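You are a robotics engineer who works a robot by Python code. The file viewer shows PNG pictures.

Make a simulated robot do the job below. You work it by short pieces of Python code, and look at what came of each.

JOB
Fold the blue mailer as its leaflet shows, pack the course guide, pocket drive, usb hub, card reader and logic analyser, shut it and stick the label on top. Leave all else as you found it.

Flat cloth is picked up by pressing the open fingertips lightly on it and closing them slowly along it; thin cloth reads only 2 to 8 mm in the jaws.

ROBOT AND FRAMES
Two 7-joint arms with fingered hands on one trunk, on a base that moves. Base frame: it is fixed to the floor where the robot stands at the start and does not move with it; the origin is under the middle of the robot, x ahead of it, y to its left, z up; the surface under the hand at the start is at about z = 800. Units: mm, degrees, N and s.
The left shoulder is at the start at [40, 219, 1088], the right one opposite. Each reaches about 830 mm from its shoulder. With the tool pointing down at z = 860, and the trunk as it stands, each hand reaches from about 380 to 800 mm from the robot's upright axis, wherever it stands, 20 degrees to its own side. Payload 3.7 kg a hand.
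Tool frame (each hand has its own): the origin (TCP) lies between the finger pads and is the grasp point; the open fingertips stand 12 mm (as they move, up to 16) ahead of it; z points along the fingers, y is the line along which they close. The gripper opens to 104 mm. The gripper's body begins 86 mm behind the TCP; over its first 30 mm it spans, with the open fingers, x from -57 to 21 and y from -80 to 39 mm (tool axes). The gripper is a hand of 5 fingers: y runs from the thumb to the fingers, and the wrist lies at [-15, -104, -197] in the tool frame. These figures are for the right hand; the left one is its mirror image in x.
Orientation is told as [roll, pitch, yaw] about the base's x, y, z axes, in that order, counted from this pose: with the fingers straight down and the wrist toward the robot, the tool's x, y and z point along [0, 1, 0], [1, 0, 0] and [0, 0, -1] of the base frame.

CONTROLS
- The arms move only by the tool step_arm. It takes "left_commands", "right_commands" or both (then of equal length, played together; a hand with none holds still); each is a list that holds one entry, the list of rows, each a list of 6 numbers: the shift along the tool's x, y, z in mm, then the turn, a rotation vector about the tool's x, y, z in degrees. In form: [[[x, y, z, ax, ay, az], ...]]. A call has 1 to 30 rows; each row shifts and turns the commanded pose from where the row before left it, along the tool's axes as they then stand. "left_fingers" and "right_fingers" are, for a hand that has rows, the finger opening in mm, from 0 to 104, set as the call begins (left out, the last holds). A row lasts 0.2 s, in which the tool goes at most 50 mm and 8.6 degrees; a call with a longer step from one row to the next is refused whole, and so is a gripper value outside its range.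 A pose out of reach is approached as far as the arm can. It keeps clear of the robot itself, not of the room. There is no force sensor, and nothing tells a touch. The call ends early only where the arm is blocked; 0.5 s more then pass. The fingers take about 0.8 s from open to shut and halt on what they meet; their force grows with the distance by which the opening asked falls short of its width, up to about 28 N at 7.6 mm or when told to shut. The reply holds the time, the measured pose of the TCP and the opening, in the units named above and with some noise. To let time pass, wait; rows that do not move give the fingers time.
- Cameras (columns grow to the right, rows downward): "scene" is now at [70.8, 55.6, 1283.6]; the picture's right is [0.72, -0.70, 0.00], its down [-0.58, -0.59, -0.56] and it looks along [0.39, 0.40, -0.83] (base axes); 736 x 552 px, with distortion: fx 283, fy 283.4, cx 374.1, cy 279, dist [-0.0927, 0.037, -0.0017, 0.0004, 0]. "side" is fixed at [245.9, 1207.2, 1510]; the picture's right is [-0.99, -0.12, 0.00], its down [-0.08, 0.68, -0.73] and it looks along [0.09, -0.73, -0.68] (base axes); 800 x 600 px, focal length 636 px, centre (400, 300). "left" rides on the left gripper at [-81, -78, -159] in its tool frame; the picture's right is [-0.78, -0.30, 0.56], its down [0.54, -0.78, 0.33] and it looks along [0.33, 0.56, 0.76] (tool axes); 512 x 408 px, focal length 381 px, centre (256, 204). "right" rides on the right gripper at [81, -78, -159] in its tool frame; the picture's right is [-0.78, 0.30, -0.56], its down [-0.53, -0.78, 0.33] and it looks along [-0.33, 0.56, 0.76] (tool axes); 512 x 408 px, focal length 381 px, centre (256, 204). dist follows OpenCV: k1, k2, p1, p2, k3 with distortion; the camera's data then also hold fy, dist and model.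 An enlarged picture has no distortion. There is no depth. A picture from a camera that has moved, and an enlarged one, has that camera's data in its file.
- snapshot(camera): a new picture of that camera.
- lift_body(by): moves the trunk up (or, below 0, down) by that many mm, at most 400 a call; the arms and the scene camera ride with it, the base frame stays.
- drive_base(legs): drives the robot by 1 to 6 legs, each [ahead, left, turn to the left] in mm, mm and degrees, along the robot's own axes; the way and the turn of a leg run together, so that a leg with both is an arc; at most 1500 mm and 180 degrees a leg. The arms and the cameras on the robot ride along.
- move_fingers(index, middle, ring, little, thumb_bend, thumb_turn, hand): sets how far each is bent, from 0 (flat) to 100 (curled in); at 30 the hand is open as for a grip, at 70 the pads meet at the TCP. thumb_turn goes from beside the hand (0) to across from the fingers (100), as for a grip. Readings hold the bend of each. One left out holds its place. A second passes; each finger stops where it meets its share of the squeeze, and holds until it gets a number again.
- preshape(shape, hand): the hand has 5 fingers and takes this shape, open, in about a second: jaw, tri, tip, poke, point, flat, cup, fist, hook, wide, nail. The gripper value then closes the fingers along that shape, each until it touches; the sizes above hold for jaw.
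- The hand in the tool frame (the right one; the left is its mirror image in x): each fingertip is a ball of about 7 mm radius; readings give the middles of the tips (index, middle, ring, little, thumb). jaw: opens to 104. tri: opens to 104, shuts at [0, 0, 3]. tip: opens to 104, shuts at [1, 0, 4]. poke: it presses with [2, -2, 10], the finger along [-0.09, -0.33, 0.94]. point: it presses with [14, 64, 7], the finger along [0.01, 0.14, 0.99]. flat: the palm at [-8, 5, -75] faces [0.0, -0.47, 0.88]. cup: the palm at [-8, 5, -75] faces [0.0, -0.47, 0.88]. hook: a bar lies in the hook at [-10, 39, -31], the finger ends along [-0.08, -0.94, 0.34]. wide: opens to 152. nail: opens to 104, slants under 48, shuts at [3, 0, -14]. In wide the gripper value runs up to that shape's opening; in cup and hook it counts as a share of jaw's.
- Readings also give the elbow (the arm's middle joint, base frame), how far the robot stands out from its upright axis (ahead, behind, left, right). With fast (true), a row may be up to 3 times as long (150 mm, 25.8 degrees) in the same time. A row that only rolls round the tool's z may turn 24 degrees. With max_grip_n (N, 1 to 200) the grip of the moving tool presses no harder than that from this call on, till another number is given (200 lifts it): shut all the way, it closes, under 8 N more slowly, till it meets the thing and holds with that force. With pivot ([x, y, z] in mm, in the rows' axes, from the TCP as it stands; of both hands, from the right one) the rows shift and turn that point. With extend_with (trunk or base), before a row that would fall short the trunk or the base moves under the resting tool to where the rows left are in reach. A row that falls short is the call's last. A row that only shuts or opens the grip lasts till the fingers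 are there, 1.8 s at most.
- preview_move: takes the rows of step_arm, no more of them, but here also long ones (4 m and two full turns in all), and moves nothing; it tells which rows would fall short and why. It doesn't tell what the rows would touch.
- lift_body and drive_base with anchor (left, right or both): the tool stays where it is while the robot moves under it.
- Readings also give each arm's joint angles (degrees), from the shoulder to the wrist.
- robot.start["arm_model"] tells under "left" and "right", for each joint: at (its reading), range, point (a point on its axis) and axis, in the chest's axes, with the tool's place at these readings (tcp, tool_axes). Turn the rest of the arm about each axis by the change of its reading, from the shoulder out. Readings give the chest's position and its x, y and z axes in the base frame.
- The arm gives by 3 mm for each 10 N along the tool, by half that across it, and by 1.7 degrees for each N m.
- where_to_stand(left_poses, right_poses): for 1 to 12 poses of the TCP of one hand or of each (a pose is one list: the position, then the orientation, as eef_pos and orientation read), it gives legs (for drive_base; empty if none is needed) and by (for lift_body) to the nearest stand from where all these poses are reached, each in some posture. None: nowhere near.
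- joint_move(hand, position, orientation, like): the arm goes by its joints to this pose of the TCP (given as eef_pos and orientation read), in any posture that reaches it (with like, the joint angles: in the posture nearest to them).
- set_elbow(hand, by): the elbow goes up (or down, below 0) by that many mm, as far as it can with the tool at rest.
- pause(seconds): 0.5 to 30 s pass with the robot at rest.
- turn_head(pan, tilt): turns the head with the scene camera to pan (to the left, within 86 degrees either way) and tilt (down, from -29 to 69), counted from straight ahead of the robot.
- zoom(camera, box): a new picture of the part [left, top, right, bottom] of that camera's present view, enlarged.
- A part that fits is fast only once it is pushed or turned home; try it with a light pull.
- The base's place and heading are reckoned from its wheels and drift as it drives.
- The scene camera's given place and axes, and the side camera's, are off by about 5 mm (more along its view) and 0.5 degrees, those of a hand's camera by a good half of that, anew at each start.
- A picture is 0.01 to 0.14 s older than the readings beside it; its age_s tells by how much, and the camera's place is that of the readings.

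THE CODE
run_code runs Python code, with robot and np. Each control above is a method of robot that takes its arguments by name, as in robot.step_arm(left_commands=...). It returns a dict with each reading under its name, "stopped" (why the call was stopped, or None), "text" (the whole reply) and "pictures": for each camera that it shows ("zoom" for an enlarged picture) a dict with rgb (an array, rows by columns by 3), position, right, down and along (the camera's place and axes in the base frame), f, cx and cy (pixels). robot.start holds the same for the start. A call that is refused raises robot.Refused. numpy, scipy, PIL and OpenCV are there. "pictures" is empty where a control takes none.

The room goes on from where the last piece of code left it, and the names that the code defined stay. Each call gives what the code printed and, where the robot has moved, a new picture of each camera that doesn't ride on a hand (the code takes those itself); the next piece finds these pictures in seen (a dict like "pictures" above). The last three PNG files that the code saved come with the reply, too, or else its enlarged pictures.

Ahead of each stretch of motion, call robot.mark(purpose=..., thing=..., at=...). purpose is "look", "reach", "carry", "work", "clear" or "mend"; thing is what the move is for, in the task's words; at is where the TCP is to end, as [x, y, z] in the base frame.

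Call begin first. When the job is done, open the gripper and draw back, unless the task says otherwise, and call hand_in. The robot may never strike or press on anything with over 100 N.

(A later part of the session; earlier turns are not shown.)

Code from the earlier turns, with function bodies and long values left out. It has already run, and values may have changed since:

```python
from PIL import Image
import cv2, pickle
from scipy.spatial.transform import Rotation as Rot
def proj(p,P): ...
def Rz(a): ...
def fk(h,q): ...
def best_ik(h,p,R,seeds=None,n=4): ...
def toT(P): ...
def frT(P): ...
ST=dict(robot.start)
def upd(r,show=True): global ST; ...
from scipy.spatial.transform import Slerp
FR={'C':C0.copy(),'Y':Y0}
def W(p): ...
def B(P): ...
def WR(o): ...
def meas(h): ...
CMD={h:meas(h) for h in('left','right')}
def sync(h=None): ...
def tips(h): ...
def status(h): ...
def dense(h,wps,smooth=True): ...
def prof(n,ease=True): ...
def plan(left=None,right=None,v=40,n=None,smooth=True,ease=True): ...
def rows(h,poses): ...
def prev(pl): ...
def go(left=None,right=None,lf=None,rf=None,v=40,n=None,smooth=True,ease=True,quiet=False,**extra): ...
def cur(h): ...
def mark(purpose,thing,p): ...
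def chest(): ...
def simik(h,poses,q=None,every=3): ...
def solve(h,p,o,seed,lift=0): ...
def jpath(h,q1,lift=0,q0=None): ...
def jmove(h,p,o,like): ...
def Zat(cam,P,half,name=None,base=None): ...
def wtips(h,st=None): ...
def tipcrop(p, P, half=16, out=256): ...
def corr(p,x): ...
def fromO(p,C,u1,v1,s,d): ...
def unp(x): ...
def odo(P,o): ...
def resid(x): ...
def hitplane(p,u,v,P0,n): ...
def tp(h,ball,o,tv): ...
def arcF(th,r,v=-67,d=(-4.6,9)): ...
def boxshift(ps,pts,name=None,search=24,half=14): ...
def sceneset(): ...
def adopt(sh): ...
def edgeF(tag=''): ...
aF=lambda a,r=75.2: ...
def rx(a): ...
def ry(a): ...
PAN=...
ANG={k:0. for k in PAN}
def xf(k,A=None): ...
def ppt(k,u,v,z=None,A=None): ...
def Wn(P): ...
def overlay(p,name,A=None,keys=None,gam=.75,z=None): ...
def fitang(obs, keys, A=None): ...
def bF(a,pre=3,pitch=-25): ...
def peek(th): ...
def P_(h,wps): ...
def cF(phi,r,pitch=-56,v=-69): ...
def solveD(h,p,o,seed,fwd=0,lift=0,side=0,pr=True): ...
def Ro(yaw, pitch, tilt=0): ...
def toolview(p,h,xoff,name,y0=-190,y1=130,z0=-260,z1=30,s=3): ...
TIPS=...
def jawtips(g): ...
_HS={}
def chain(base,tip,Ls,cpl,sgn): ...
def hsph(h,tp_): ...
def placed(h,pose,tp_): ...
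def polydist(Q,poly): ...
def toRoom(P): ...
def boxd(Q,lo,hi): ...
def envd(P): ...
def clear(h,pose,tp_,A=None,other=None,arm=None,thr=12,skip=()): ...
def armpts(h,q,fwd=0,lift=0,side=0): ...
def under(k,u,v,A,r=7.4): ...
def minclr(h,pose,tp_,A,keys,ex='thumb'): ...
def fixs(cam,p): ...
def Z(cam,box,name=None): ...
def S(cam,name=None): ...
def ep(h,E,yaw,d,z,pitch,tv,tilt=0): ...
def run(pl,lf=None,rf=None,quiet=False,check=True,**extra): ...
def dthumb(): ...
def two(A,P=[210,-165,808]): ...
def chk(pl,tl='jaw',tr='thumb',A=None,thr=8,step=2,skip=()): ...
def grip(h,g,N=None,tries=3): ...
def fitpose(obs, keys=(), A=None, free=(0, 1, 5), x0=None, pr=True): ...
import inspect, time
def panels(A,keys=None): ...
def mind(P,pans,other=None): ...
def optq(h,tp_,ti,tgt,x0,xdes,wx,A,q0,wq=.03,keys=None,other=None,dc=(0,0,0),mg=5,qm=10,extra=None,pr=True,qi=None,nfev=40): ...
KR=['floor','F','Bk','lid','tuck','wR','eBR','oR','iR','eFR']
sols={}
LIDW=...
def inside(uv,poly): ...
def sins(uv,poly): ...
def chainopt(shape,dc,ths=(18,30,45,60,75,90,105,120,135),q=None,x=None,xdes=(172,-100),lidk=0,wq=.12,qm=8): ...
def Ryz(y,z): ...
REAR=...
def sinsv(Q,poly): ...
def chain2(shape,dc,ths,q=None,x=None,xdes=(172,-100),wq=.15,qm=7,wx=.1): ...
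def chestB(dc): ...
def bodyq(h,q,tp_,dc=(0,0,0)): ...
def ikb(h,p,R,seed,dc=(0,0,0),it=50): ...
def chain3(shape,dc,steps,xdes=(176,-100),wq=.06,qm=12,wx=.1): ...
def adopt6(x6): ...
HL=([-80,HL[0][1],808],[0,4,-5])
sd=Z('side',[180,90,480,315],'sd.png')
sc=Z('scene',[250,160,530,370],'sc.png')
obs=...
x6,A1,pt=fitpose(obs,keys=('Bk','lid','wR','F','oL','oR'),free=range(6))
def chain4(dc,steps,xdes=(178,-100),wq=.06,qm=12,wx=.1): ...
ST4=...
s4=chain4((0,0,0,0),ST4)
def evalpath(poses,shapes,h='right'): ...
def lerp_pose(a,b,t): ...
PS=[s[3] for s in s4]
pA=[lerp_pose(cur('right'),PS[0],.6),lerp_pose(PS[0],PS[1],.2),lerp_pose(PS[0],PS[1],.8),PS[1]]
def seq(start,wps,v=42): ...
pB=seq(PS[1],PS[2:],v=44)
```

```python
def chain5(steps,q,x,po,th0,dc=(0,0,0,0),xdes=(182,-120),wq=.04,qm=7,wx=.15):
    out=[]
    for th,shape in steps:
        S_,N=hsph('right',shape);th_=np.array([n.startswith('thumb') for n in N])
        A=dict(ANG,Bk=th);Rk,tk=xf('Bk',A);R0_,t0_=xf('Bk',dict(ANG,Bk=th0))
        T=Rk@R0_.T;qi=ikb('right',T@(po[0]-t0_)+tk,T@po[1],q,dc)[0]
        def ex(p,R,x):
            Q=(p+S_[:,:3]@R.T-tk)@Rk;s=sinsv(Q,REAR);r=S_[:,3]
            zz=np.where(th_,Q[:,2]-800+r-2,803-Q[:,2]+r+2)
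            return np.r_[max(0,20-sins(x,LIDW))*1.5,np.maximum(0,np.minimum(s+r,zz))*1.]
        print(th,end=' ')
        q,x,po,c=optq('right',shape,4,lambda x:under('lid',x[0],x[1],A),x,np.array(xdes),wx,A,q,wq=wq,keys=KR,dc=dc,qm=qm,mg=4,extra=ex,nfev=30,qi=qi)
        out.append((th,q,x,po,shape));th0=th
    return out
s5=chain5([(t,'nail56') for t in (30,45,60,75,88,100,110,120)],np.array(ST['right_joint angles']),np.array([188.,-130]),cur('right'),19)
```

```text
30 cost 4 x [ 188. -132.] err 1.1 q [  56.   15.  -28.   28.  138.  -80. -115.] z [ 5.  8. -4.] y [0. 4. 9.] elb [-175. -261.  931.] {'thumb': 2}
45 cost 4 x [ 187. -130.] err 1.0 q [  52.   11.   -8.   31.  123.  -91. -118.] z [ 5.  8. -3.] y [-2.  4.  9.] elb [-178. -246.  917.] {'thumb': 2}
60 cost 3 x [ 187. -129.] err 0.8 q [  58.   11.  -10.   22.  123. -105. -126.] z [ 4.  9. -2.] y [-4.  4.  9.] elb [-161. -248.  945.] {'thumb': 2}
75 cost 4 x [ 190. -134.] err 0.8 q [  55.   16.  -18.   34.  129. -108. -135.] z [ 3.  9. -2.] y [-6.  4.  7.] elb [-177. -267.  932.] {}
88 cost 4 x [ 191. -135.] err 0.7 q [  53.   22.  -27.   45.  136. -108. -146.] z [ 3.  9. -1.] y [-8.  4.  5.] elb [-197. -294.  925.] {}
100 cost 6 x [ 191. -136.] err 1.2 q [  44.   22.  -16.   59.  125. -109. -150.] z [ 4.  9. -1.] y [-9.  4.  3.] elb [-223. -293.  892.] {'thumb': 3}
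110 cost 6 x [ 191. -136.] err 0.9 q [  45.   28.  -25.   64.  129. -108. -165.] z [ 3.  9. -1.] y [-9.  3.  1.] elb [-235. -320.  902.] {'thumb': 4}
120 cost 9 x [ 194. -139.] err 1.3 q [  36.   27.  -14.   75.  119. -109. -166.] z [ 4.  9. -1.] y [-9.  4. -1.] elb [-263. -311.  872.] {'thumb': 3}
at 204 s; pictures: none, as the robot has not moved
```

```python
th,q,x,po,_=s5[-1]
s5b=chain5([(t,'nail56') for t in (128,135,142)],q,x,po,th)
for s in s5[-3:]+s5b: print(s[0],clear('right',s[3],'nail56',dict(ANG,Bk=s[0]),thr=10,other=('left',cur('left'),jawtips(72))))
poses=[s[3] for s in s5+s5b]
pl=plan(right=poses,v=44);print(len(pl['right']));prev(pl)
print('rotated base')
s6=chain5([(t,'nail56') for t in (30,60,88,110,128,142)],np.array(ST['right_joint angles']),np.array([188.,-130]),cur('right'),19,dc=(0,-120,0,8))
```

```text
128 cost 21 x [ 199. -143.] err 2.2 q [  33.   30.  -13.   83.  115. -107. -170.] z [ 4.  9. -1.] y [-9.  4. -2.] elb [-283. -324.  867.] {'little': 3, 'thumb': 2, 'littletip': 2}
135 cost 25 x [ 211. -153.] err 1.1 q [  41.   40.  -26.  106.   90. -108. -167.] z [ 5.  7. -6.] y [-8. -0. -6.] elb [-279. -371.  916.] {'index': 3, 'palm': 7}
142 cost 35 x [ 217. -156.] err 1.4 q [  58.   53.  -54.  117.   85.  -97. -168.] z [ 5.  5. -7.] y [-6. -3. -7.] elb [-284. -416.  993.] {'ring': 3, 'palm': 5}
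100 {'wR:thumbtip': 0, 'wR:thumb': 3, 'wR:little': 4, 'wR:littletip': 4, 'table:cam': 8, 'wR:ring': 8, 'iR:cam': 9, 'wR:ringtip': 9}
110 {'wR:thumbtip': 0, 'wR:thumb': 4, 'wR:littletip': 4, 'wR:little': 5, 'table:cam': 8, 'wR:ringtip': 9, 'wR:ring': 9}
120 {'wR:thumbtip': 0, 'wR:thumb': 3, 'wR:littletip': 3, 'wR:little': 4, 'table:cam': 8, 'wR:ringtip': 8, 'wR:ring': 8}
128 {'wR:thumbtip': -1, 'wR:thumb': 2, 'wR:littletip': 2, 'wR:little': 3, 'wR:ringtip': 7, 'wR:ring': 8}
135 {'wR:thumbtip': 0, 'eFR:index': 3, 'wR:littletip': 4, 'wR:thumb': 6, 'wR:palm': 7, 'wR:ringtip': 7, 'wR:little': 8}
142 {'wR:thumbtip': 0, 'eFR:little': 3, 'eFR:ring': 3, 'eFR:index': 4, 'wR:littletip': 5, 'wR:palm': 5, 'wR:thumb': 6, 'wR:ringtip': 6, 'wR:middletip': 7, 'eFR:middle': 8}
25
every row is in reach
right fingertips at the last pose, as now bent (base frame): [[420.0, -96.0, 841.0], [420.0, -97.0, 897.0], [405.0, -93.0, 907.0], [393.0, -91.0, 915.0], [452.0, -57.0, 893.0]]
rotated base
30 cost 3 x [ 187. -130.] err 1.1 q [  52.   15.  -29.   36.  136.  -81. -117.] z [ 3.  9. -4.] y [-2.  4.  9.] elb [-139. -338.  915.] {'thumb': 2}
60 cost 3 x [ 187. -130.] err 0.6 q [  46.   18.  -26.   51.  140.  -85. -124.] z [ 3.  9. -2.] y [-4.  3.  8.] elb [-164. -357.  892.] {}
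88 cost 4 x [ 189. -132.] err 0.5 q [  48.   20.  -26.   58.  130. -105. -149.] z [ 2. 10. -1.] y [-9.  2.  3.] elb [-160. -367.  901.] {'thumb': 4}
110 cost 3 x [ 187. -130.] err 0.4 q [  39.   21.  -19.   73.  118. -108. -166.] z [ 1. 10. -1.] y [-10.   1.  -1.] elb [-190. -371.  872.] {'thumb': 5}
128 cost 9 x [ 193. -138.] err 0.9 q [  35.   27.  -20.   97.   98. -107. -168.] z [ 2.  9. -3.] y [-9.  0. -5.] elb [-213. -402.  868.] {'thumb': 5, 'littletip': 3, 'palm': 7}
142 cost 20 x [ 206. -149.] err 0.9 q [  37.   43.  -35.  118.   86.  -91. -168.] z [ 4.  8. -5.] y [-6. -1. -8.] elb [-238. -475.  910.] {'palm': 6}
at 204 s; pictures: scene, side
```

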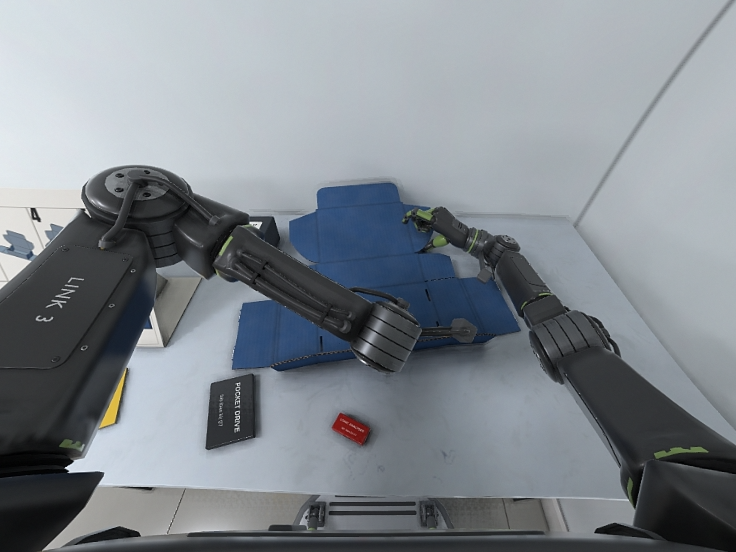

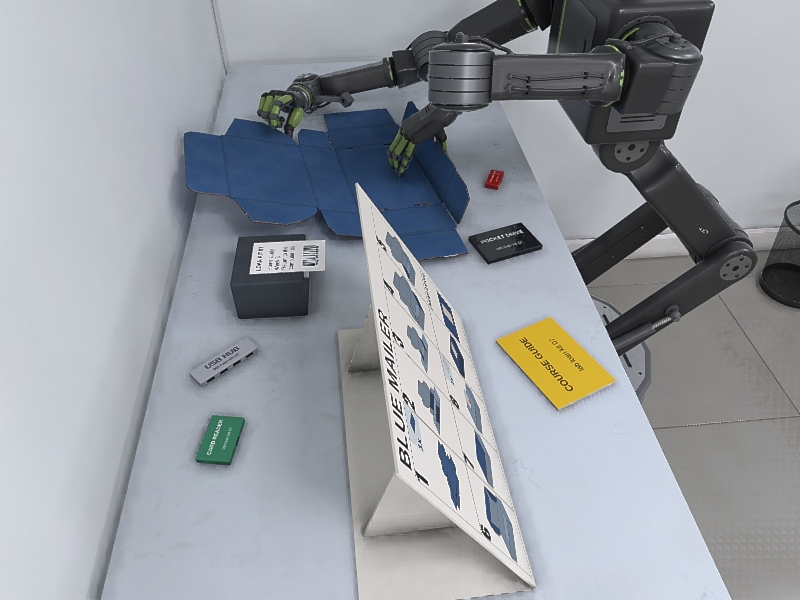

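```python
mark('work','blue mailer: fold the back wall up',s5[5][3][0])
run(plan(right=[s[3] for s in s5[:4]],v=44))
e=B(ST['right_elbow'])
if e[2]>905:
    run(plan(right=[s[3] for s in s5[4:6]],v=44))
sd=Z('side',[200,40,500,265],'sd.png');sc=Z('scene',[250,160,530,370],'sc.png');hr=S('right','hr.png');status('left')
```

```text
right: tcp[  95.7 -114.2  927.3] rpy[-76.4 -42.7 150.1] d(meas-cmd)[-2.  -1.3  1.5] dang[ 0.4 -0.2 -0.2] gap 55.9 q[  56.   19.  -27.   35.  138. -106. -137.] elbow[-183. -275.  938.]
   index [  71.3 -109.3  952.3] mid [  87.9 -159.8  939.1] thumb [ 115.9 -135.5  904.8] | tool [-0.5, 34.3, -8.2] [-0.5, -35.9, -8.8]
right: tcp[  43.7 -113.9  917.9] rpy[-83.  -16.3 155.6] d(meas-cmd)[ 0.7  1.2 -1.6] dang[-0.1 -0.3 -0.1] gap 55.9 q[  46.   26.  -25.   59.  133. -105. -154.] elbow[-230. -310.  908.]
   index [  10.8 -107.8  929. ] mid [  31.9 -158.4  930.6] thumb [  71.9 -136.2  909.3] | tool [-0.5, 34.3, -8.2] [-0.5, -35.9, -8.8]
left: tcp[-73.2  -4.9 816.6] rpy[-0.3  2.4 -5.8] d(meas-cmd)[ 3.4 -1.6  8.6] dang[-0.5 -1.6 -0. ] gap 63.5 q[  96.    8. -110.  121.   54.  -86.  121.] elbow[ -48.  271. 1120.]
   index [-33.2 -14.8 810.6] mid [-31.8   2.1 811.5] thumb [-106.6   -2.3  813.9] | tool [-5.8, 41.0, 4.3] [-0.8, -33.3, 4.1]
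at 208 s; pictures: scene, side, sd.png, sc.png, hr.png
```

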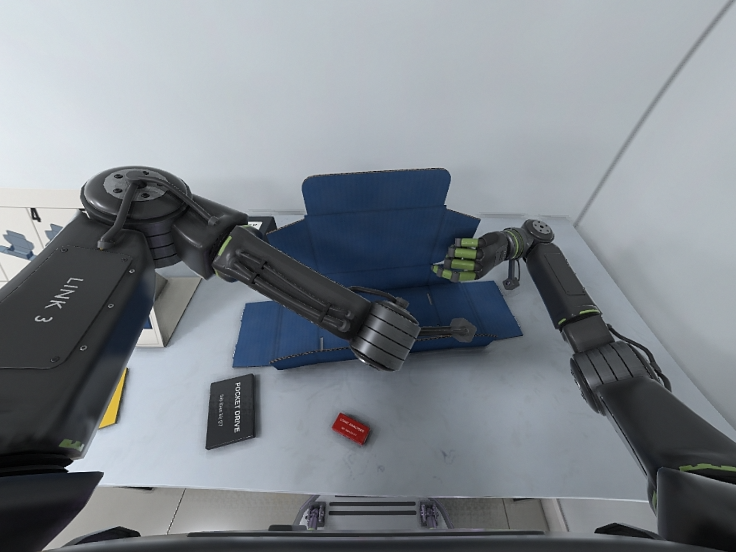

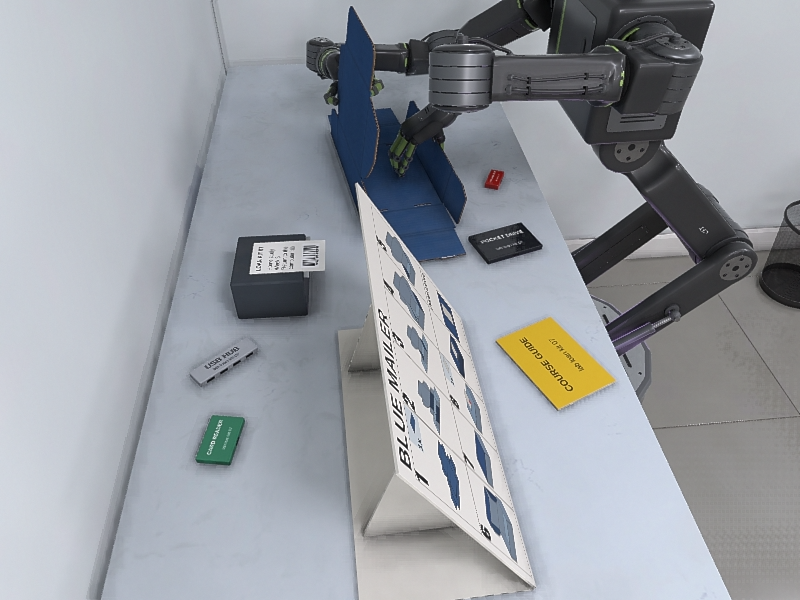

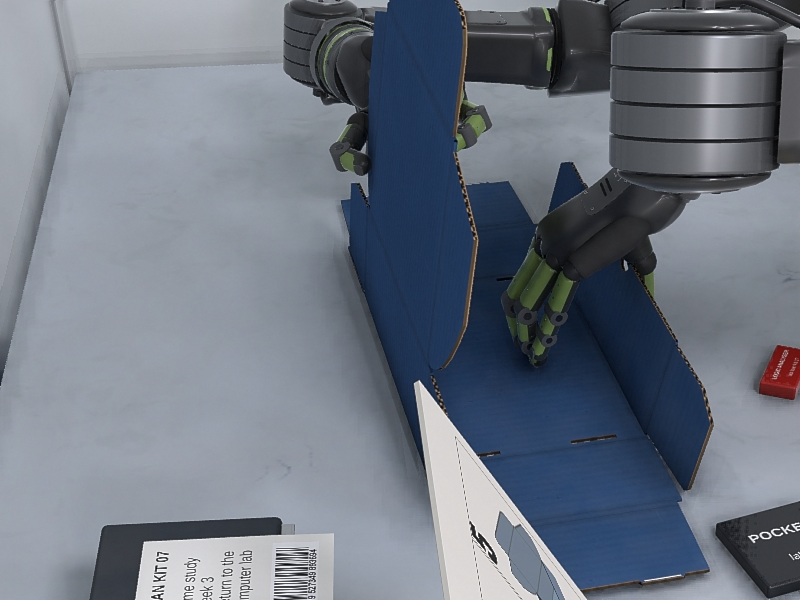

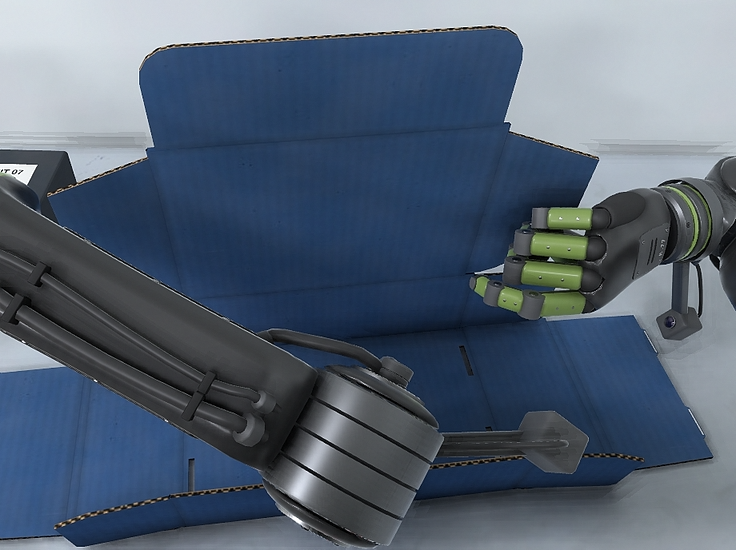

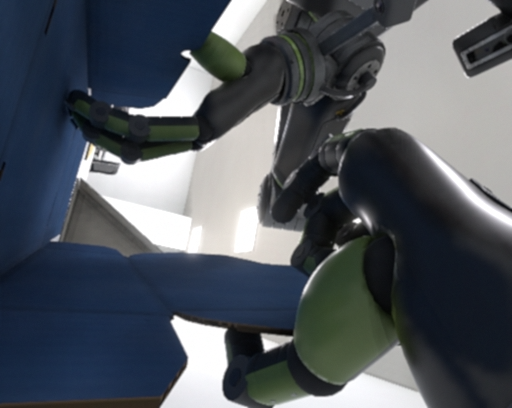

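```python
obs=[(sd,(571,441),'floor',(-26,120)),(sd,(616,436),'floor',(-60,120)),(sd,(500,452),'floor',(26,120)),(sd,(709,571),'iL',(-75.7,287.3)),
(sd,(477,238),'wL',(287,184)),(sd,(455,150),'lid',(316.5,114.5)),(sd,(713,423),'eFL',(-142,200.5)),(sd,(509,181),'iR',(-75.7,-287.3)),(sd,(430,368),'lid',(158.7,114.5)),
(sc,(146,150),'lid',(316.5,114.5)),(sc,(510,123),'lid',(316.5,-114.5)),(sc,(599,157),'wR',(287,-184)),(sc,(48,196),'wL',(287,184)),(sc,(713,458),'iR',(-75.7,-287.3)),(sc,(634,316),'iR',(75.7,-287.3)),
(sc,(461,346),'floor',(60,-120)),(sc,(472,376),'floor',(26,-120)),(sc,(190,458),'floor',(-26,120)),(sc,(644,459),'eFR',(-142,-200.5)),(sc,(54,526),'eFL',(-142,200.5)),(sc,(472,273),'lid',(158.7,-114.5))]
x6,A1,pt=fitpose(obs,keys=('Bk','lid','wR','F'),A=dict(ANG,Bk=97),free=range(6))
```

```text
pose [-3.4 -2.4  1.   0.1 -0.  -1.3] {'Bk': 95.2, 'lid': 2.9, 'wR': 3.0, 'F': 75.4} res [-0.2  0.5  0.2 -0.6  0.3 -0.1  0.8  1.6 -2.2  1.2 -0.3 -4.5 -1.9  0.1 -2.1 -0.4  0.  -1.9  1.1  1.6 -0.9  2.6 -0.1  0.  -0.9 -0.9  1.4 -0.2  0.8 -0.4  1.2
 -0.3  0.3 -0.1  0.3  0.6  1.3  0.5 -1.2  0.6 -6.   2.4]
at 208 s; pictures: none, as the robot has not moved
```

```python
adopt6(x6);ANG.update(lid=4,wR=4,Bk=96)
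m=meas('left');mL=(B(m[0]),Rz(-FR['Y'])@m[1])
for th in (120,125,130,135): print(th,{k:v for k,v in clear('left',mL,jawtips(68),dict(ANG,Bk=th),thr=25).items() if k.split(':')[0] in('lid','tuck','Bk')})
def chain6(steps,q,x,po,th0,dc=(0,0,0,0),xdes=(186,-125),wq=.04,qm=7,wx=.1):
    out=[]
    for th,shape in steps:
        S_,N=hsph('right',shape);th_=np.array([n.startswith('thumb') for n in N])
        A=dict(ANG,Bk=th);Rk,tk=xf('wR',A);R0_,t0_=xf('wR',dict(ANG,Bk=th0))
        T=Rk@R0_.T;qi=ikb('right',T@(po[0]-t0_)+tk,T@po[1],q,dc)[0]
        def ex(p,R,x):
            Q=(p+S_[:,:3]@R.T-tk)@Rk;s=sinsv(Q,PAN['wR'][3]);r=S_[:,3]
            zz=np.where(th_,Q[:,2]-800+r-2,803-Q[:,2]+r+2)
            return np.r_[max(0,21-sins(x,LIDW))*1.5,np.maximum(0,np.minimum(s+r,zz))*1.]
        print(th,end=' ')
        q,x,po,c=optq('right',shape,4,lambda x:under('wR',x[0],x[1],A),x,np.array(xdes),wx,A,q,wq=wq,keys=KR,dc=dc,qm=qm,mg=5,extra=ex,nfev=30,qi=qi)
        out.append((th,q,x,po,shape));th0=th
    return out
s6=chain6([(t,'nail56') for t in (106,116,125,132)],np.array(ST['right_joint angles']),np.array([191.,-136]),cur('right'),95)
pl=plan(right=[s[3] for s in s6],v=40);print(len(pl['right']));prev(pl)
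```

```text
FR {'C': array([408.2,  91.4,   0. ]), 'Y': np.float64(21.062050279386145)}
120 {}
125 {'tuck:wrist': 8, 'lid:palm': 21}
130 {'tuck:wrist': -17, 'tuck:flange': 1, 'lid:palm': 7, 'lid:flange': 10, 'lid:middle': 16, 'lid:ring': 17, 'tuck:cam': 18, 'lid:little': 19, 'lid:index': 21}
135 {'tuck:wrist': -32, 'tuck:flange': -23, 'tuck:cam': -8, 'lid:flange': -7, 'lid:palm': -6, 'lid:middle': 4, 'tuck:bracket': 4, 'lid:ring': 5, 'lid:little': 6, 'lid:index': 9, 'tuck:palm': 9}
106 cost 3 x [ 197. -140.] err 0.5 q [  42.   28.  -20.   67.  127. -108. -165.] z [ 3.  9. -0.] y [-9.  3.  0.] elb [-236. -323.  892.] {'thumb': 4}
116 cost 6 x [ 203. -145.] err 0.9 q [  33.   30.  -13.   79.  123. -105. -167.] z [ 4.  9. -0.] y [-9.  4. -1.] elb [-270. -328.  869.] {'thumb': 3, 'littletip': 4}
125 cost 9 x [ 212. -153.] err 0.7 q [  40.   38.  -21.   99.   99. -108. -166.] z [ 4.  8. -5.] y [-8.  1. -5.] elb [-267. -368.  909.] {}
132 cost 10 x [ 213. -153.] err 0.7 q [  40.   43.  -26.  110.   89. -105. -167.] z [ 5.  7. -6.] y [-7. -1. -7.] elb [-281. -386.  920.] {}
14
every row is in reach
right fingertips at the last pose, as now bent (base frame): [[412.0, -76.0, 852.0], [422.0, -90.0, 904.0], [411.0, -87.0, 918.0], [402.0, -86.0, 928.0], [458.0, -54.0, 901.0]]
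at 208 s; pictures: scene, side
```

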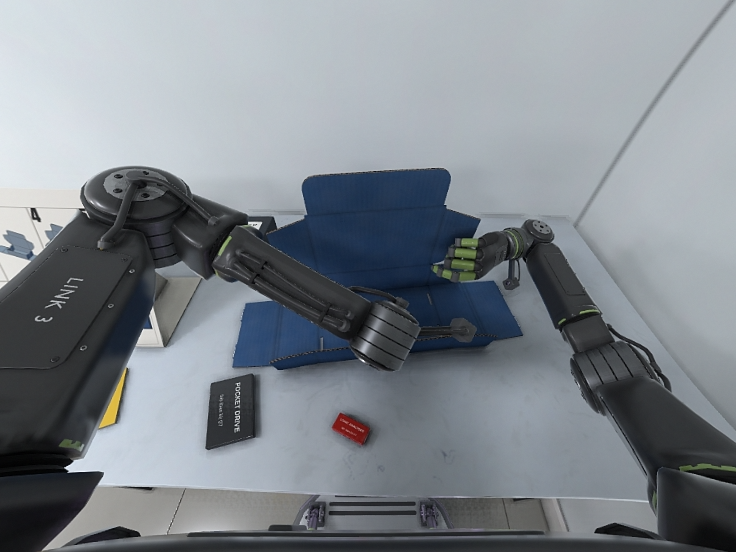

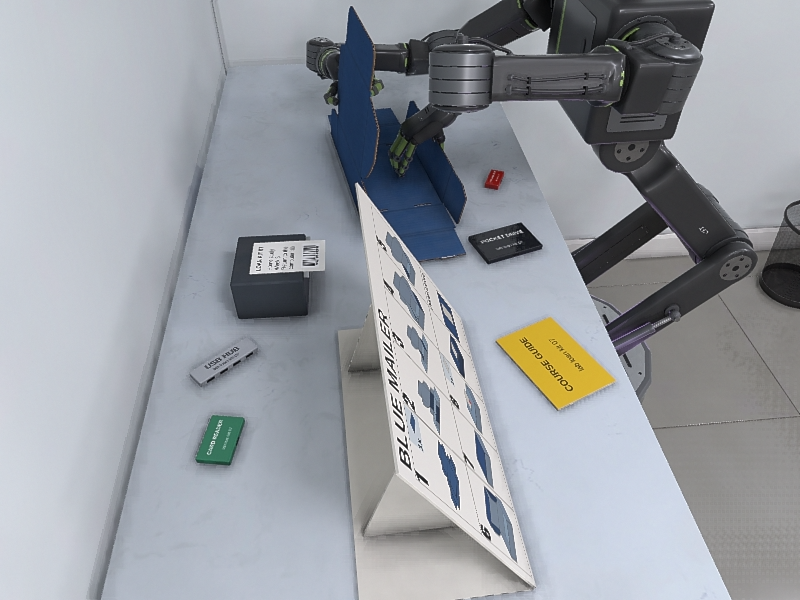

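```python
pk=lerp_pose(s6[2][3],s6[3][3],.75)
pl=plan(right=[s6[0][3],lerp_pose(s6[1][3],lerp_pose(s6[0][3],s6[2][3],.53),.6),s6[2][3],pk],v=42)
PB=[(B(p),Rz(-FR['Y'])@R) for p,R in pl['right']]
for i,po in enumerate(PB): print(i,{k:v for k,v in clear('right',po,'nail56',dict(ANG,Bk=100,F=76),thr=8,skip=('wR','lid','Bk','eBR','tuck')).items()},end=';')
start=cur('right')
mark('work','blue mailer: overfold the back wall to set its crease',pk[0])
run(pl)
sdp=Z('side',[200,40,500,265],'sdp.png');hr=S('right')
back=[s6[2][3],lerp_pose(s6[1][3],lerp_pose(s6[0][3],s6[2][3],.53),.6),start,s5[3][3]]
run(plan(right=back,v=46))
sd=Z('side',[200,40,500,265],'sd.png');sc=Z('scene',[250,160,530,370],'sc.png');status('left')
```

```text
0 {'table:cam': 8};1 {'table:cam': 8};2 {};3 {};4 {};5 {};6 {};7 {};8 {};9 {};10 {'eFR:index': 6};11 {'eFR:index': 5};right: tcp[ -27.2 -149.8  876.6] rpy[ -43.4   41.3 -179.3] d(meas-cmd)[-2.4 -0.8  1.1] dang[ 0.  -0.3 -0.3] gap 56.1 q[  42.   46.  -30.  108.   95. -101. -168.] elbow[-286. -392.  936.]
   index [ -57.1 -155.5  858.7] mid [ -50.5 -176.   909.1] thumb [  -4.6 -155.2  905.4] | tool [-0.5, 34.3, -8.2] [-0.5, -35.9, -8.8]
right: tcp[  97.7 -114.   926.8] rpy[-76.5 -42.5 150.3] d(meas-cmd)[-0.1 -1.1  1. ] dang[ 0.4 -0.4 -0. ] gap 56.3 q[  54.   20.  -26.   38.  138. -105. -136.] elbow[-183. -282.  930.]
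   index [  73.2 -109.2  951.7] mid [  89.9 -159.6  938.6] thumb [ 118.  -135.3  904.4] | tool [-0.5, 34.3, -8.2] [-0.5, -35.9, -8.8]
left: tcp[-72.2  -4.2 817.2] rpy[-0.3  2.5 -4.5] d(meas-cmd)[ 1.  -1.6  9.2] dang[-0.4 -1.5 -0. ] gap 67.0 q[  96.    8. -110.  121.   54.  -87.  121.] elbow[ -54.  269. 1119.]
   index [-34.7 -13.8 811.6] mid [-30.9   3.7 812.1] thumb [-114.3   -0.9  816.1] | tool [-6.7, 38.3, 4.0] [0.0, -42.2, 2.9]
at 215 s; pictures: scene, side, sdp.png, sd.png, sc.png
```

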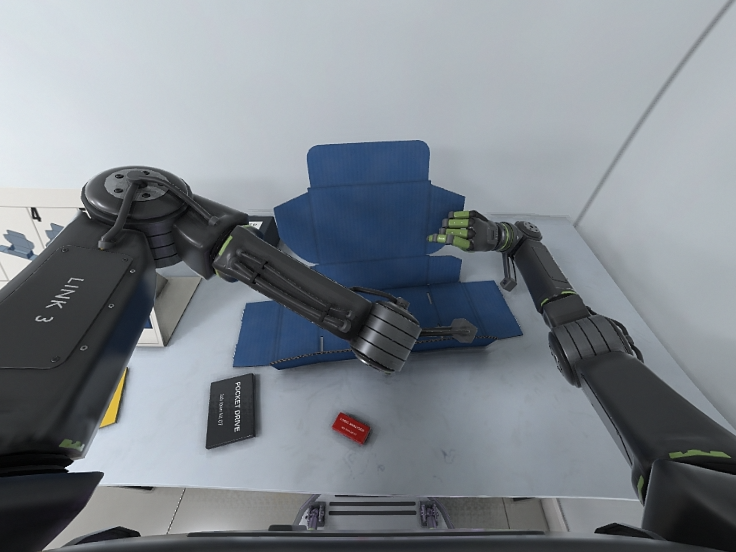

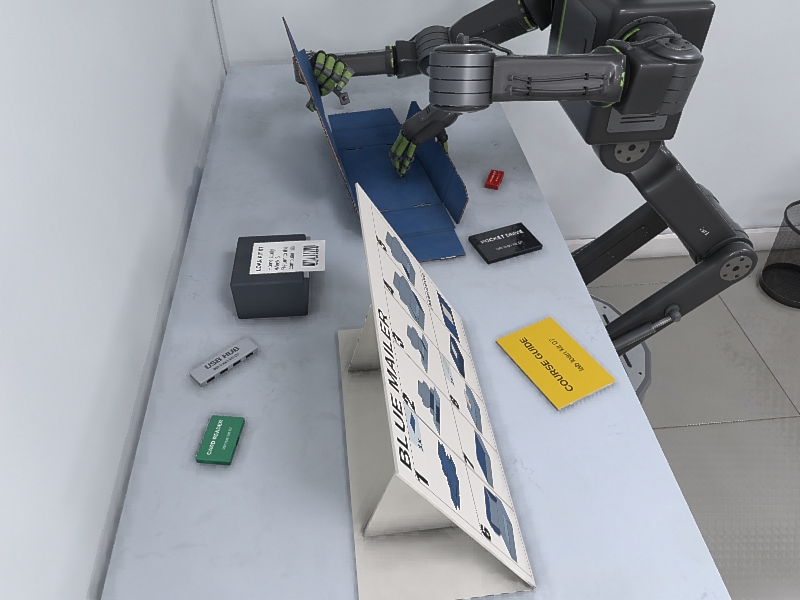

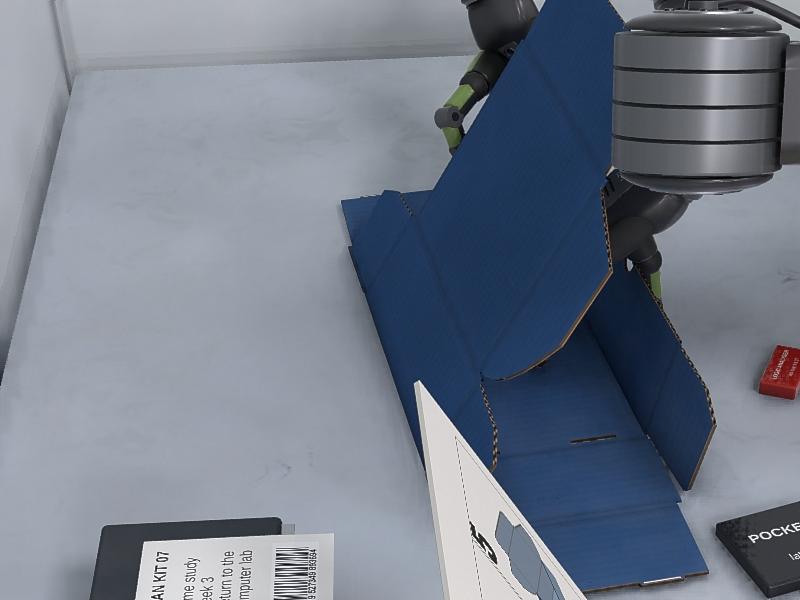

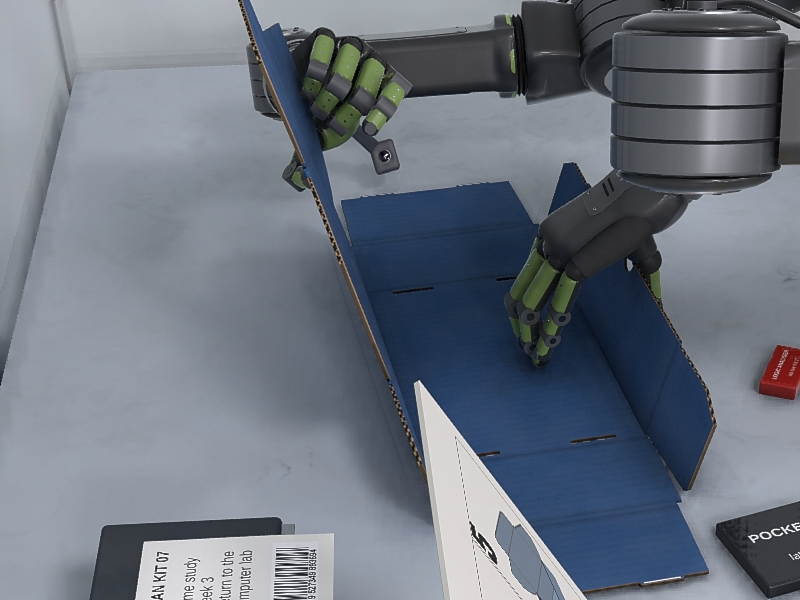

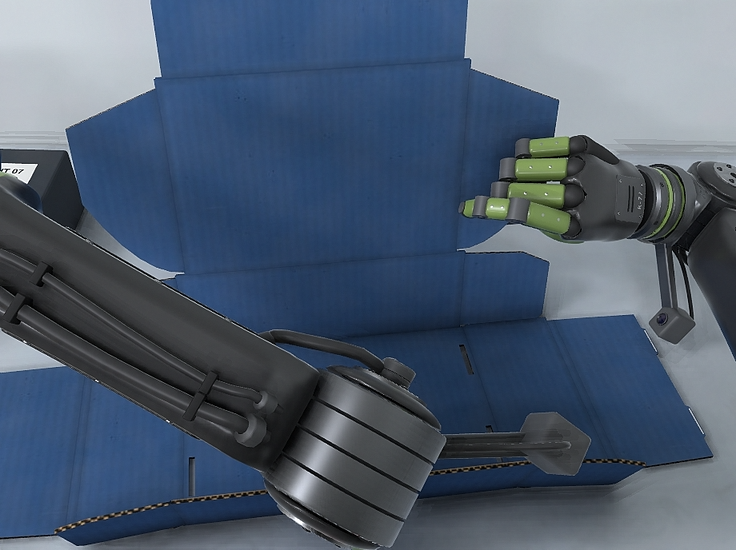

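```python
obs=[(sdp,(571,441),'floor',(-26,120)),(sdp,(616,436),'floor',(-60,120)),(sdp,(709,571),'iL',(-75.7,287.3)),(sdp,(341,200),'iR',(75.7,-287.3)),
(sdp,(612,272),'wL',(287,184)),(sdp,(560,347),'wL',(227,184)),(sdp,(482,378),'lid',(158.7,114.5)),(sdp,(415,216),'lid',(158.7,-114.5)),(sdp,(383,190),'eBR',(142,-200.5))]
fitpose(obs,keys=('Bk','lid'),A=dict(ANG,Bk=128,lid=0),free=(0,1,5))
obs=[(sd,(571,441),'floor',(-26,120)),(sd,(616,436),'floor',(-60,120)),(sd,(709,571),'iL',(-75.7,287.3)),(sd,(341,200),'iR',(75.7,-287.3)),(sd,(509,181),'iR',(-75.7,-287.3)),(sd,(392,292),'floor',(60,-120)),(sd,(434,288),'floor',(26,-120)),
(sd,(716,424),'eFL',(-142,200.5)),
(sc,(154,80),'lid',(316.5,114.5)),(sc,(470,59),'lid',(316.5,-114.5)),(sc,(559,99),'wR',(287,-184)),(sc,(66,129),'wL',(287,184)),(sc,(713,458),'iR',(-75.7,-287.3)),(sc,(634,315),'iR',(75.7,-287.3)),
(sc,(461,346),'floor',(60,-120)),(sc,(472,375),'floor',(26,-120)),(sc,(192,457),'floor',(-26,120)),(sc,(646,463),'eFR',(-142,-200.5)),(sc,(55,532),'eFL',(-142,200.5)),(sc,(549,261),'eBR',(142,-200.5)),(sc,(184,273),'lid',(158.7,114.5))]
x6,A1,pt=fitpose(obs,keys=('Bk','lid','wR','F','eBR'),A=dict(ANG,Bk=74),free=range(6))
def ovh(p,name,hs=('left','right')):
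    im=(255*(np.asarray(p['rgb'])/255.)**.7).astype(np.uint8).copy()
    for h in hs:
        T=np.array(ST[h+'_fingertips'],float)*([-1,1,1] if h=='left' else 1);S_,N=hsph(h,T.round(1).tolist());pp,R=meas(h);P=pp+S_[:,:3]@R.T
        d=(P-p['position'])@p['along'];uv=proj(p,P)
        for a,r,dd in zip(uv,S_[:,3],d):
            if dd>20: cv2.circle(im,(int(a[0]*8),int(a[1]*8)),int(8*r*p['f']/dd),(255,40,0),1,cv2.LINE_AA,3)
    if name: Image.fromarray(im).save(name)
    return im
ovh(Z('side',[370,90,470,190]),'o1.png',('left',)); ovh(S('right'),'o2.png'); ovh(Z('side',[280,30,380,130]),'o3.png',('right',))
```

```text
pose [-0.6 -1.8  0.   0.   0.   0.1] {'Bk': 122.2, 'lid': 1.7} res [ 0.   0.3  0.3 -0.8  0.9  1.4 -1.6 -0.4  0.1 -0.2 -0.3  0.5 -1.6 -2.7  0.2  3.2  2.  -1.3]
pose [-0.2  0.4  1.3  0.2 -0.4 -0. ] {'Bk': 70.8, 'lid': 3.5, 'wR': 8.6, 'F': 72.5, 'eBR': -0.3} res [ 0.1  0.4  0.5 -0.6  1.1  1.5 -1.2 -0.1 -1.6  0.7  0.1 -0.5 -0.6 -1.2 -0.6 -0.1  1.3  0.2 -0.6  2.  -0.5  0.4 -0.7 -1.2  0.7 -0.1  0.6  0.1  1.1 -1.   0.1
  0.2 -1.6  0.5  0.5  1.1 -2.2 -0.7  0.4 -0.4  1.1  0.7]
at 215 s; pictures: o1.png, o2.png, o3.png
```

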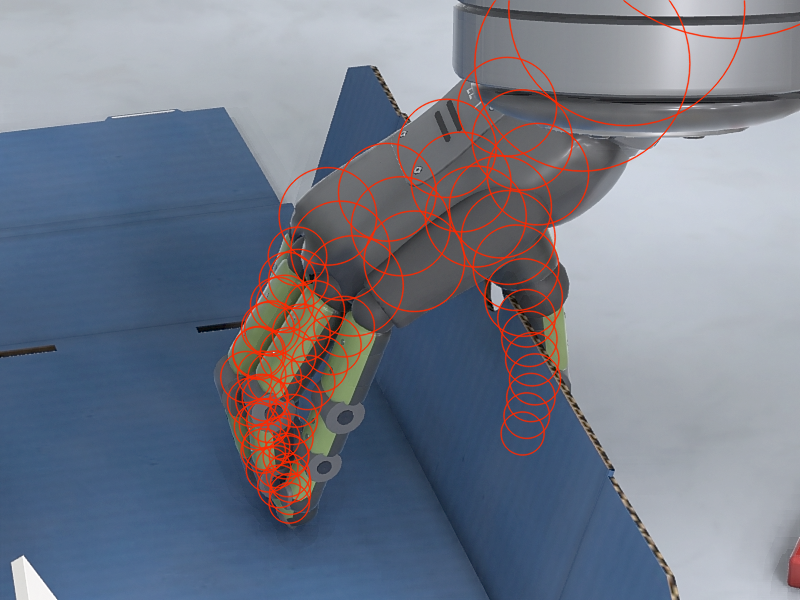

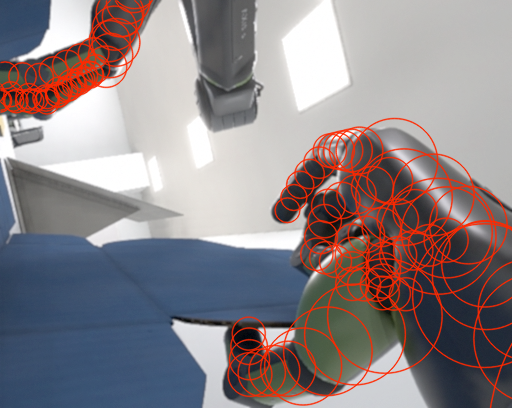

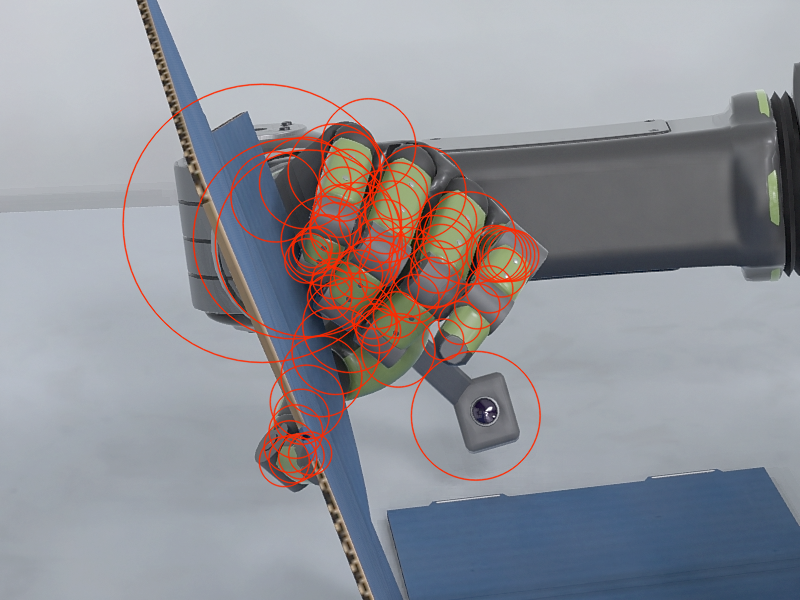

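```python
src=inspect.getsource(hsph).replace("chain(np.array([0,-32,-95.]),T[4],(47,32,21),(.3,1),1)","chain(np.array([2,-18,-84.]),T[4],(46,32,21),(.8,1),1)").replace("(18,10,8.7),(13,8.7,7.4),(4,4,3)):","(19,10.5,9),(13,9,7.4),(5,4,3)):")
exec(src);_HS.clear()
ovh(Z('side',[370,90,470,190]),'o1.png',('left',));ovh(S('right'),'o2.png');ovh(S('left'),'o3.png',('left',))
```

```text
at 215 s; pictures: o1.png, o2.png, o3.png
```

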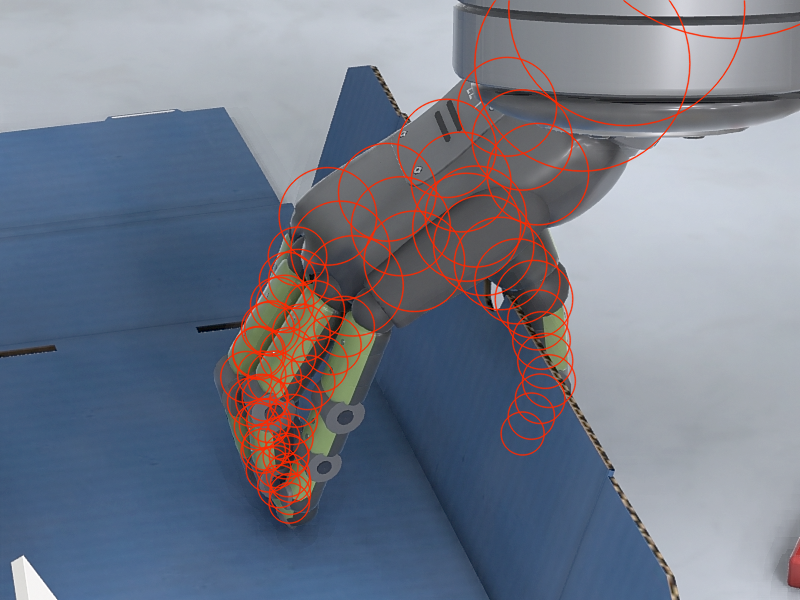

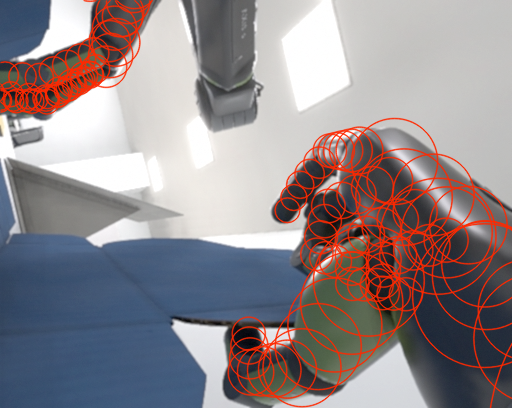

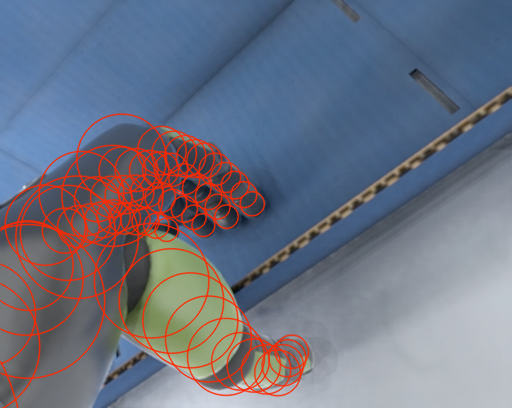

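```python
adopt6(x6);ANG.update(lid=3,wR=8,Bk=57,F=73,eBR=0)
def otherS(h,tp_=None,pose=None,elbow=None):
    T=tp_ if tp_ is not None else (np.array(ST[h+'_fingertips'],float)*([-1,1,1] if h=='left' else 1)).round(0).tolist()
    if pose is None: m=meas(h);pose=(B(m[0]),Rz(-FR['Y'])@m[1])
    P,r,N=placed(h,pose,T);e=B(ST[h+'_elbow']) if elbow is None else elbow;w=P[list(N).index('wrist')]
    ts=np.linspace(0,1,7)[:-1];return np.vstack([P,e+(w-e)*ts[:,None]]),np.r_[r,60,55,48,45,45,45]
DIG=['index','middle','ring','little','thumb']
def push1(h,shape,ti,A,k,xdes,q0,qi=None,x0=None,poly=None,eng=12,wx=.2,wq=.03,qm=10,mg=5,other=None,dc=(0,0,0,0),keys=None,Rdes=None,wR=0,pr=True,spolys=None,nfev=30,off=7.4):
    S_,N=hsph(h,shape);dg=np.array([n.startswith(DIG[ti]) for n in N]);r=S_[dg,3];poly=poly or PAN[k][3]
    sp=[(xf(kk,A),PAN[kk][3]) for kk in (spolys or [k])]
    def ex(p,R,x):
        P=p+S_[dg,:3]@R.T;o=[[max(0,eng-sins(x,poly))*1.5]]
        for (Rk,tk),pl_ in sp:
            Q=(P-tk)@Rk;s=sinsv(Q,pl_);o.append(np.maximum(0,np.minimum(np.minimum(s+r,Q[:,2]-800+r-1),850-Q[:,2])))
        if Rdes is not None: o.append(np.degrees(Rot.from_matrix(R@Rdes.T).as_rotvec())*wR)
        return np.concatenate(o)
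    xdes=np.array(xdes,float)
    return optq(h,shape,ti,lambda x:under(k,x[0],x[1],A,off),xdes if x0 is None else x0,xdes,wx,A,q0,wq=wq,keys=keys,dc=dc,qm=qm,mg=mg,extra=ex,nfev=nfev,qi=qi,other=other,pr=pr)
def tipv(h,shape,ti): return np.array((TIPS[shape] if isinstance(shape,str) else shape)[ti],float)*([-1,1,1] if h=='left' else 1)
def pushchain(h,shape,ti,steps,R0_,q0,**kw):
    out=[];R=R0_;q=q0;x=None
    for A,k,xdes in steps:
        ball=under(k,*xdes,A);qi=ikb(h,ball-R@tipv(h,shape,ti),R,q,kw.get('dc',(0,0,0,0)),it=25)[0]
        q,x,po,c=push1(h,shape,ti,A,k,xdes,q if out else qi,qi=qi,**kw);R=po[1];out.append((A,q,x,po,c))
    return out
OL=otherS('left');qR=np.array(ST['right_joint angles'])
KR=['floor','F','Bk','lid','tuck','wR','eBR','oR','iR','eFR']
for nm,shape,ti,R0_ in [('thumb back','nail',4,Ryz([9,1,4],[-1,10,-1])),('index','nail',0,Ryz([9,1,2],[0,9,-4])),('index56','nail56',0,Ryz([9,1,2],[2,9,-4]))]:
    print(nm)
    sols[nm]=pushchain('right',shape,ti,[(dict(ANG,Bk=t),'Bk',(146,-105)) for t in (57,80,110,138)],R0_,qR,other=OL,keys=KR,spolys=['Bk','eBR','wR'],wq=.06)
```

```text
FR {'C': array([407.8,  91.7,   0. ]), 'Y': np.float64(21.04087443623564)}
thumb back
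cost 1 x [ 146. -105.] err 0.6 q [ 61.  11. -25.  15. 118. -77. -26.] z [-2. 10. -2.] y [10.  2.  1.] elb [-145. -244.  956.] {'thumb': 1}
cost 0 x [ 146. -105.] err 0.0 q [ 61.  11. -25.  17. 119. -84. -25.] z [-3.  9. -1.] y [9. 3. 1.] elb [-147. -245.  954.] {}
cost 0 x [ 146. -105.] err 0.0 q [ 56.  13. -24.  25. 118. -89. -22.] z [-4.  9. -1.] y [9. 5. 2.] elb [-160. -251.  935.] {}
cost 0 x [ 146. -105.] err 0.0 q [ 51.  14. -23.  36. 115. -91. -21.] z [-5.  8. -2.] y [8. 5. 2.] elb [-178. -259.  911.] {}
index
cost 59 x [ 150. -115.] err 6.0 q [ 34.  52. -48.  98. 109. -22.  22.] z [ 1.  9. -4.] y [10. -1.  0.] elb [-322. -411.  927.] {'little': 3, 'index': -3, 'ring': 3}
cost 29 x [ 148. -113.] err 4.5 q [ 37.  57. -52. 105. 105. -20.  37.] z [ 1.  9. -3.] y [10. -1. -1.] elb [-332. -428.  951.] {'index': -1}
cost 2 x [ 147. -111.] err 0.5 q [ 38.  62. -53. 108. 115. -26.  38.] z [-0. 10. -3.] y [10. -0. -2.] elb [-345. -442.  971.] {'middle': 4, 'index': 2}
cost 10 x [ 145. -112.] err 0.9 q [  8.  53. -28. 108. 127. -25.  -1.] z [ 1. 10. -2.] y [10. -0.  1.] elb [-406. -408.  897.] {'middle': 3, 'index': 1, 'thumb': 6, 'palm': 8}
index56
cost 402 x [ 153. -118.] err 12.6 q [ 46.  50. -61.  88. 137. -22. -19.] z [ 1.  9. -5.] y [10.  0.  3.] elb [-287. -408.  949.] {'little': -6, 'littletip': 0, 'palm': 2, 'middle': -7, 'index': -1, 'ringtip': 4, 'ring': -7}
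cost 407 x [ 154. -118.] err 13.8 q [ 44.  55. -61.  97. 135. -13. -17.] z [ 2.  9. -5.] y [ 9. -0.  3.] elb [-309. -424.  958.] {'little': -8, 'palm': 4, 'middle': -7, 'index': -1, 'ring': -7}
cost 100 x [ 152. -117.] err 7.9 q [ 34.  61. -57. 111. 128.  -5.  10.] z [ 2.  9. -3.] y [10. -2.  1.] elb [-352. -438.  958.] {'middle': -5, 'ring': 3, 'palm': 5}
cost 115 x [ 152. -117.] err 8.2 q [  8.  53. -31. 110. 137. -16. -16.] z [ 2. 10. -2.] y [10. -1.  2.] elb [-406. -406.  895.] {'flange': 6, 'thumb': 5, 'middle': -4, 'palm': 4}
at 215 s; pictures: none, as the robot has not moved
```

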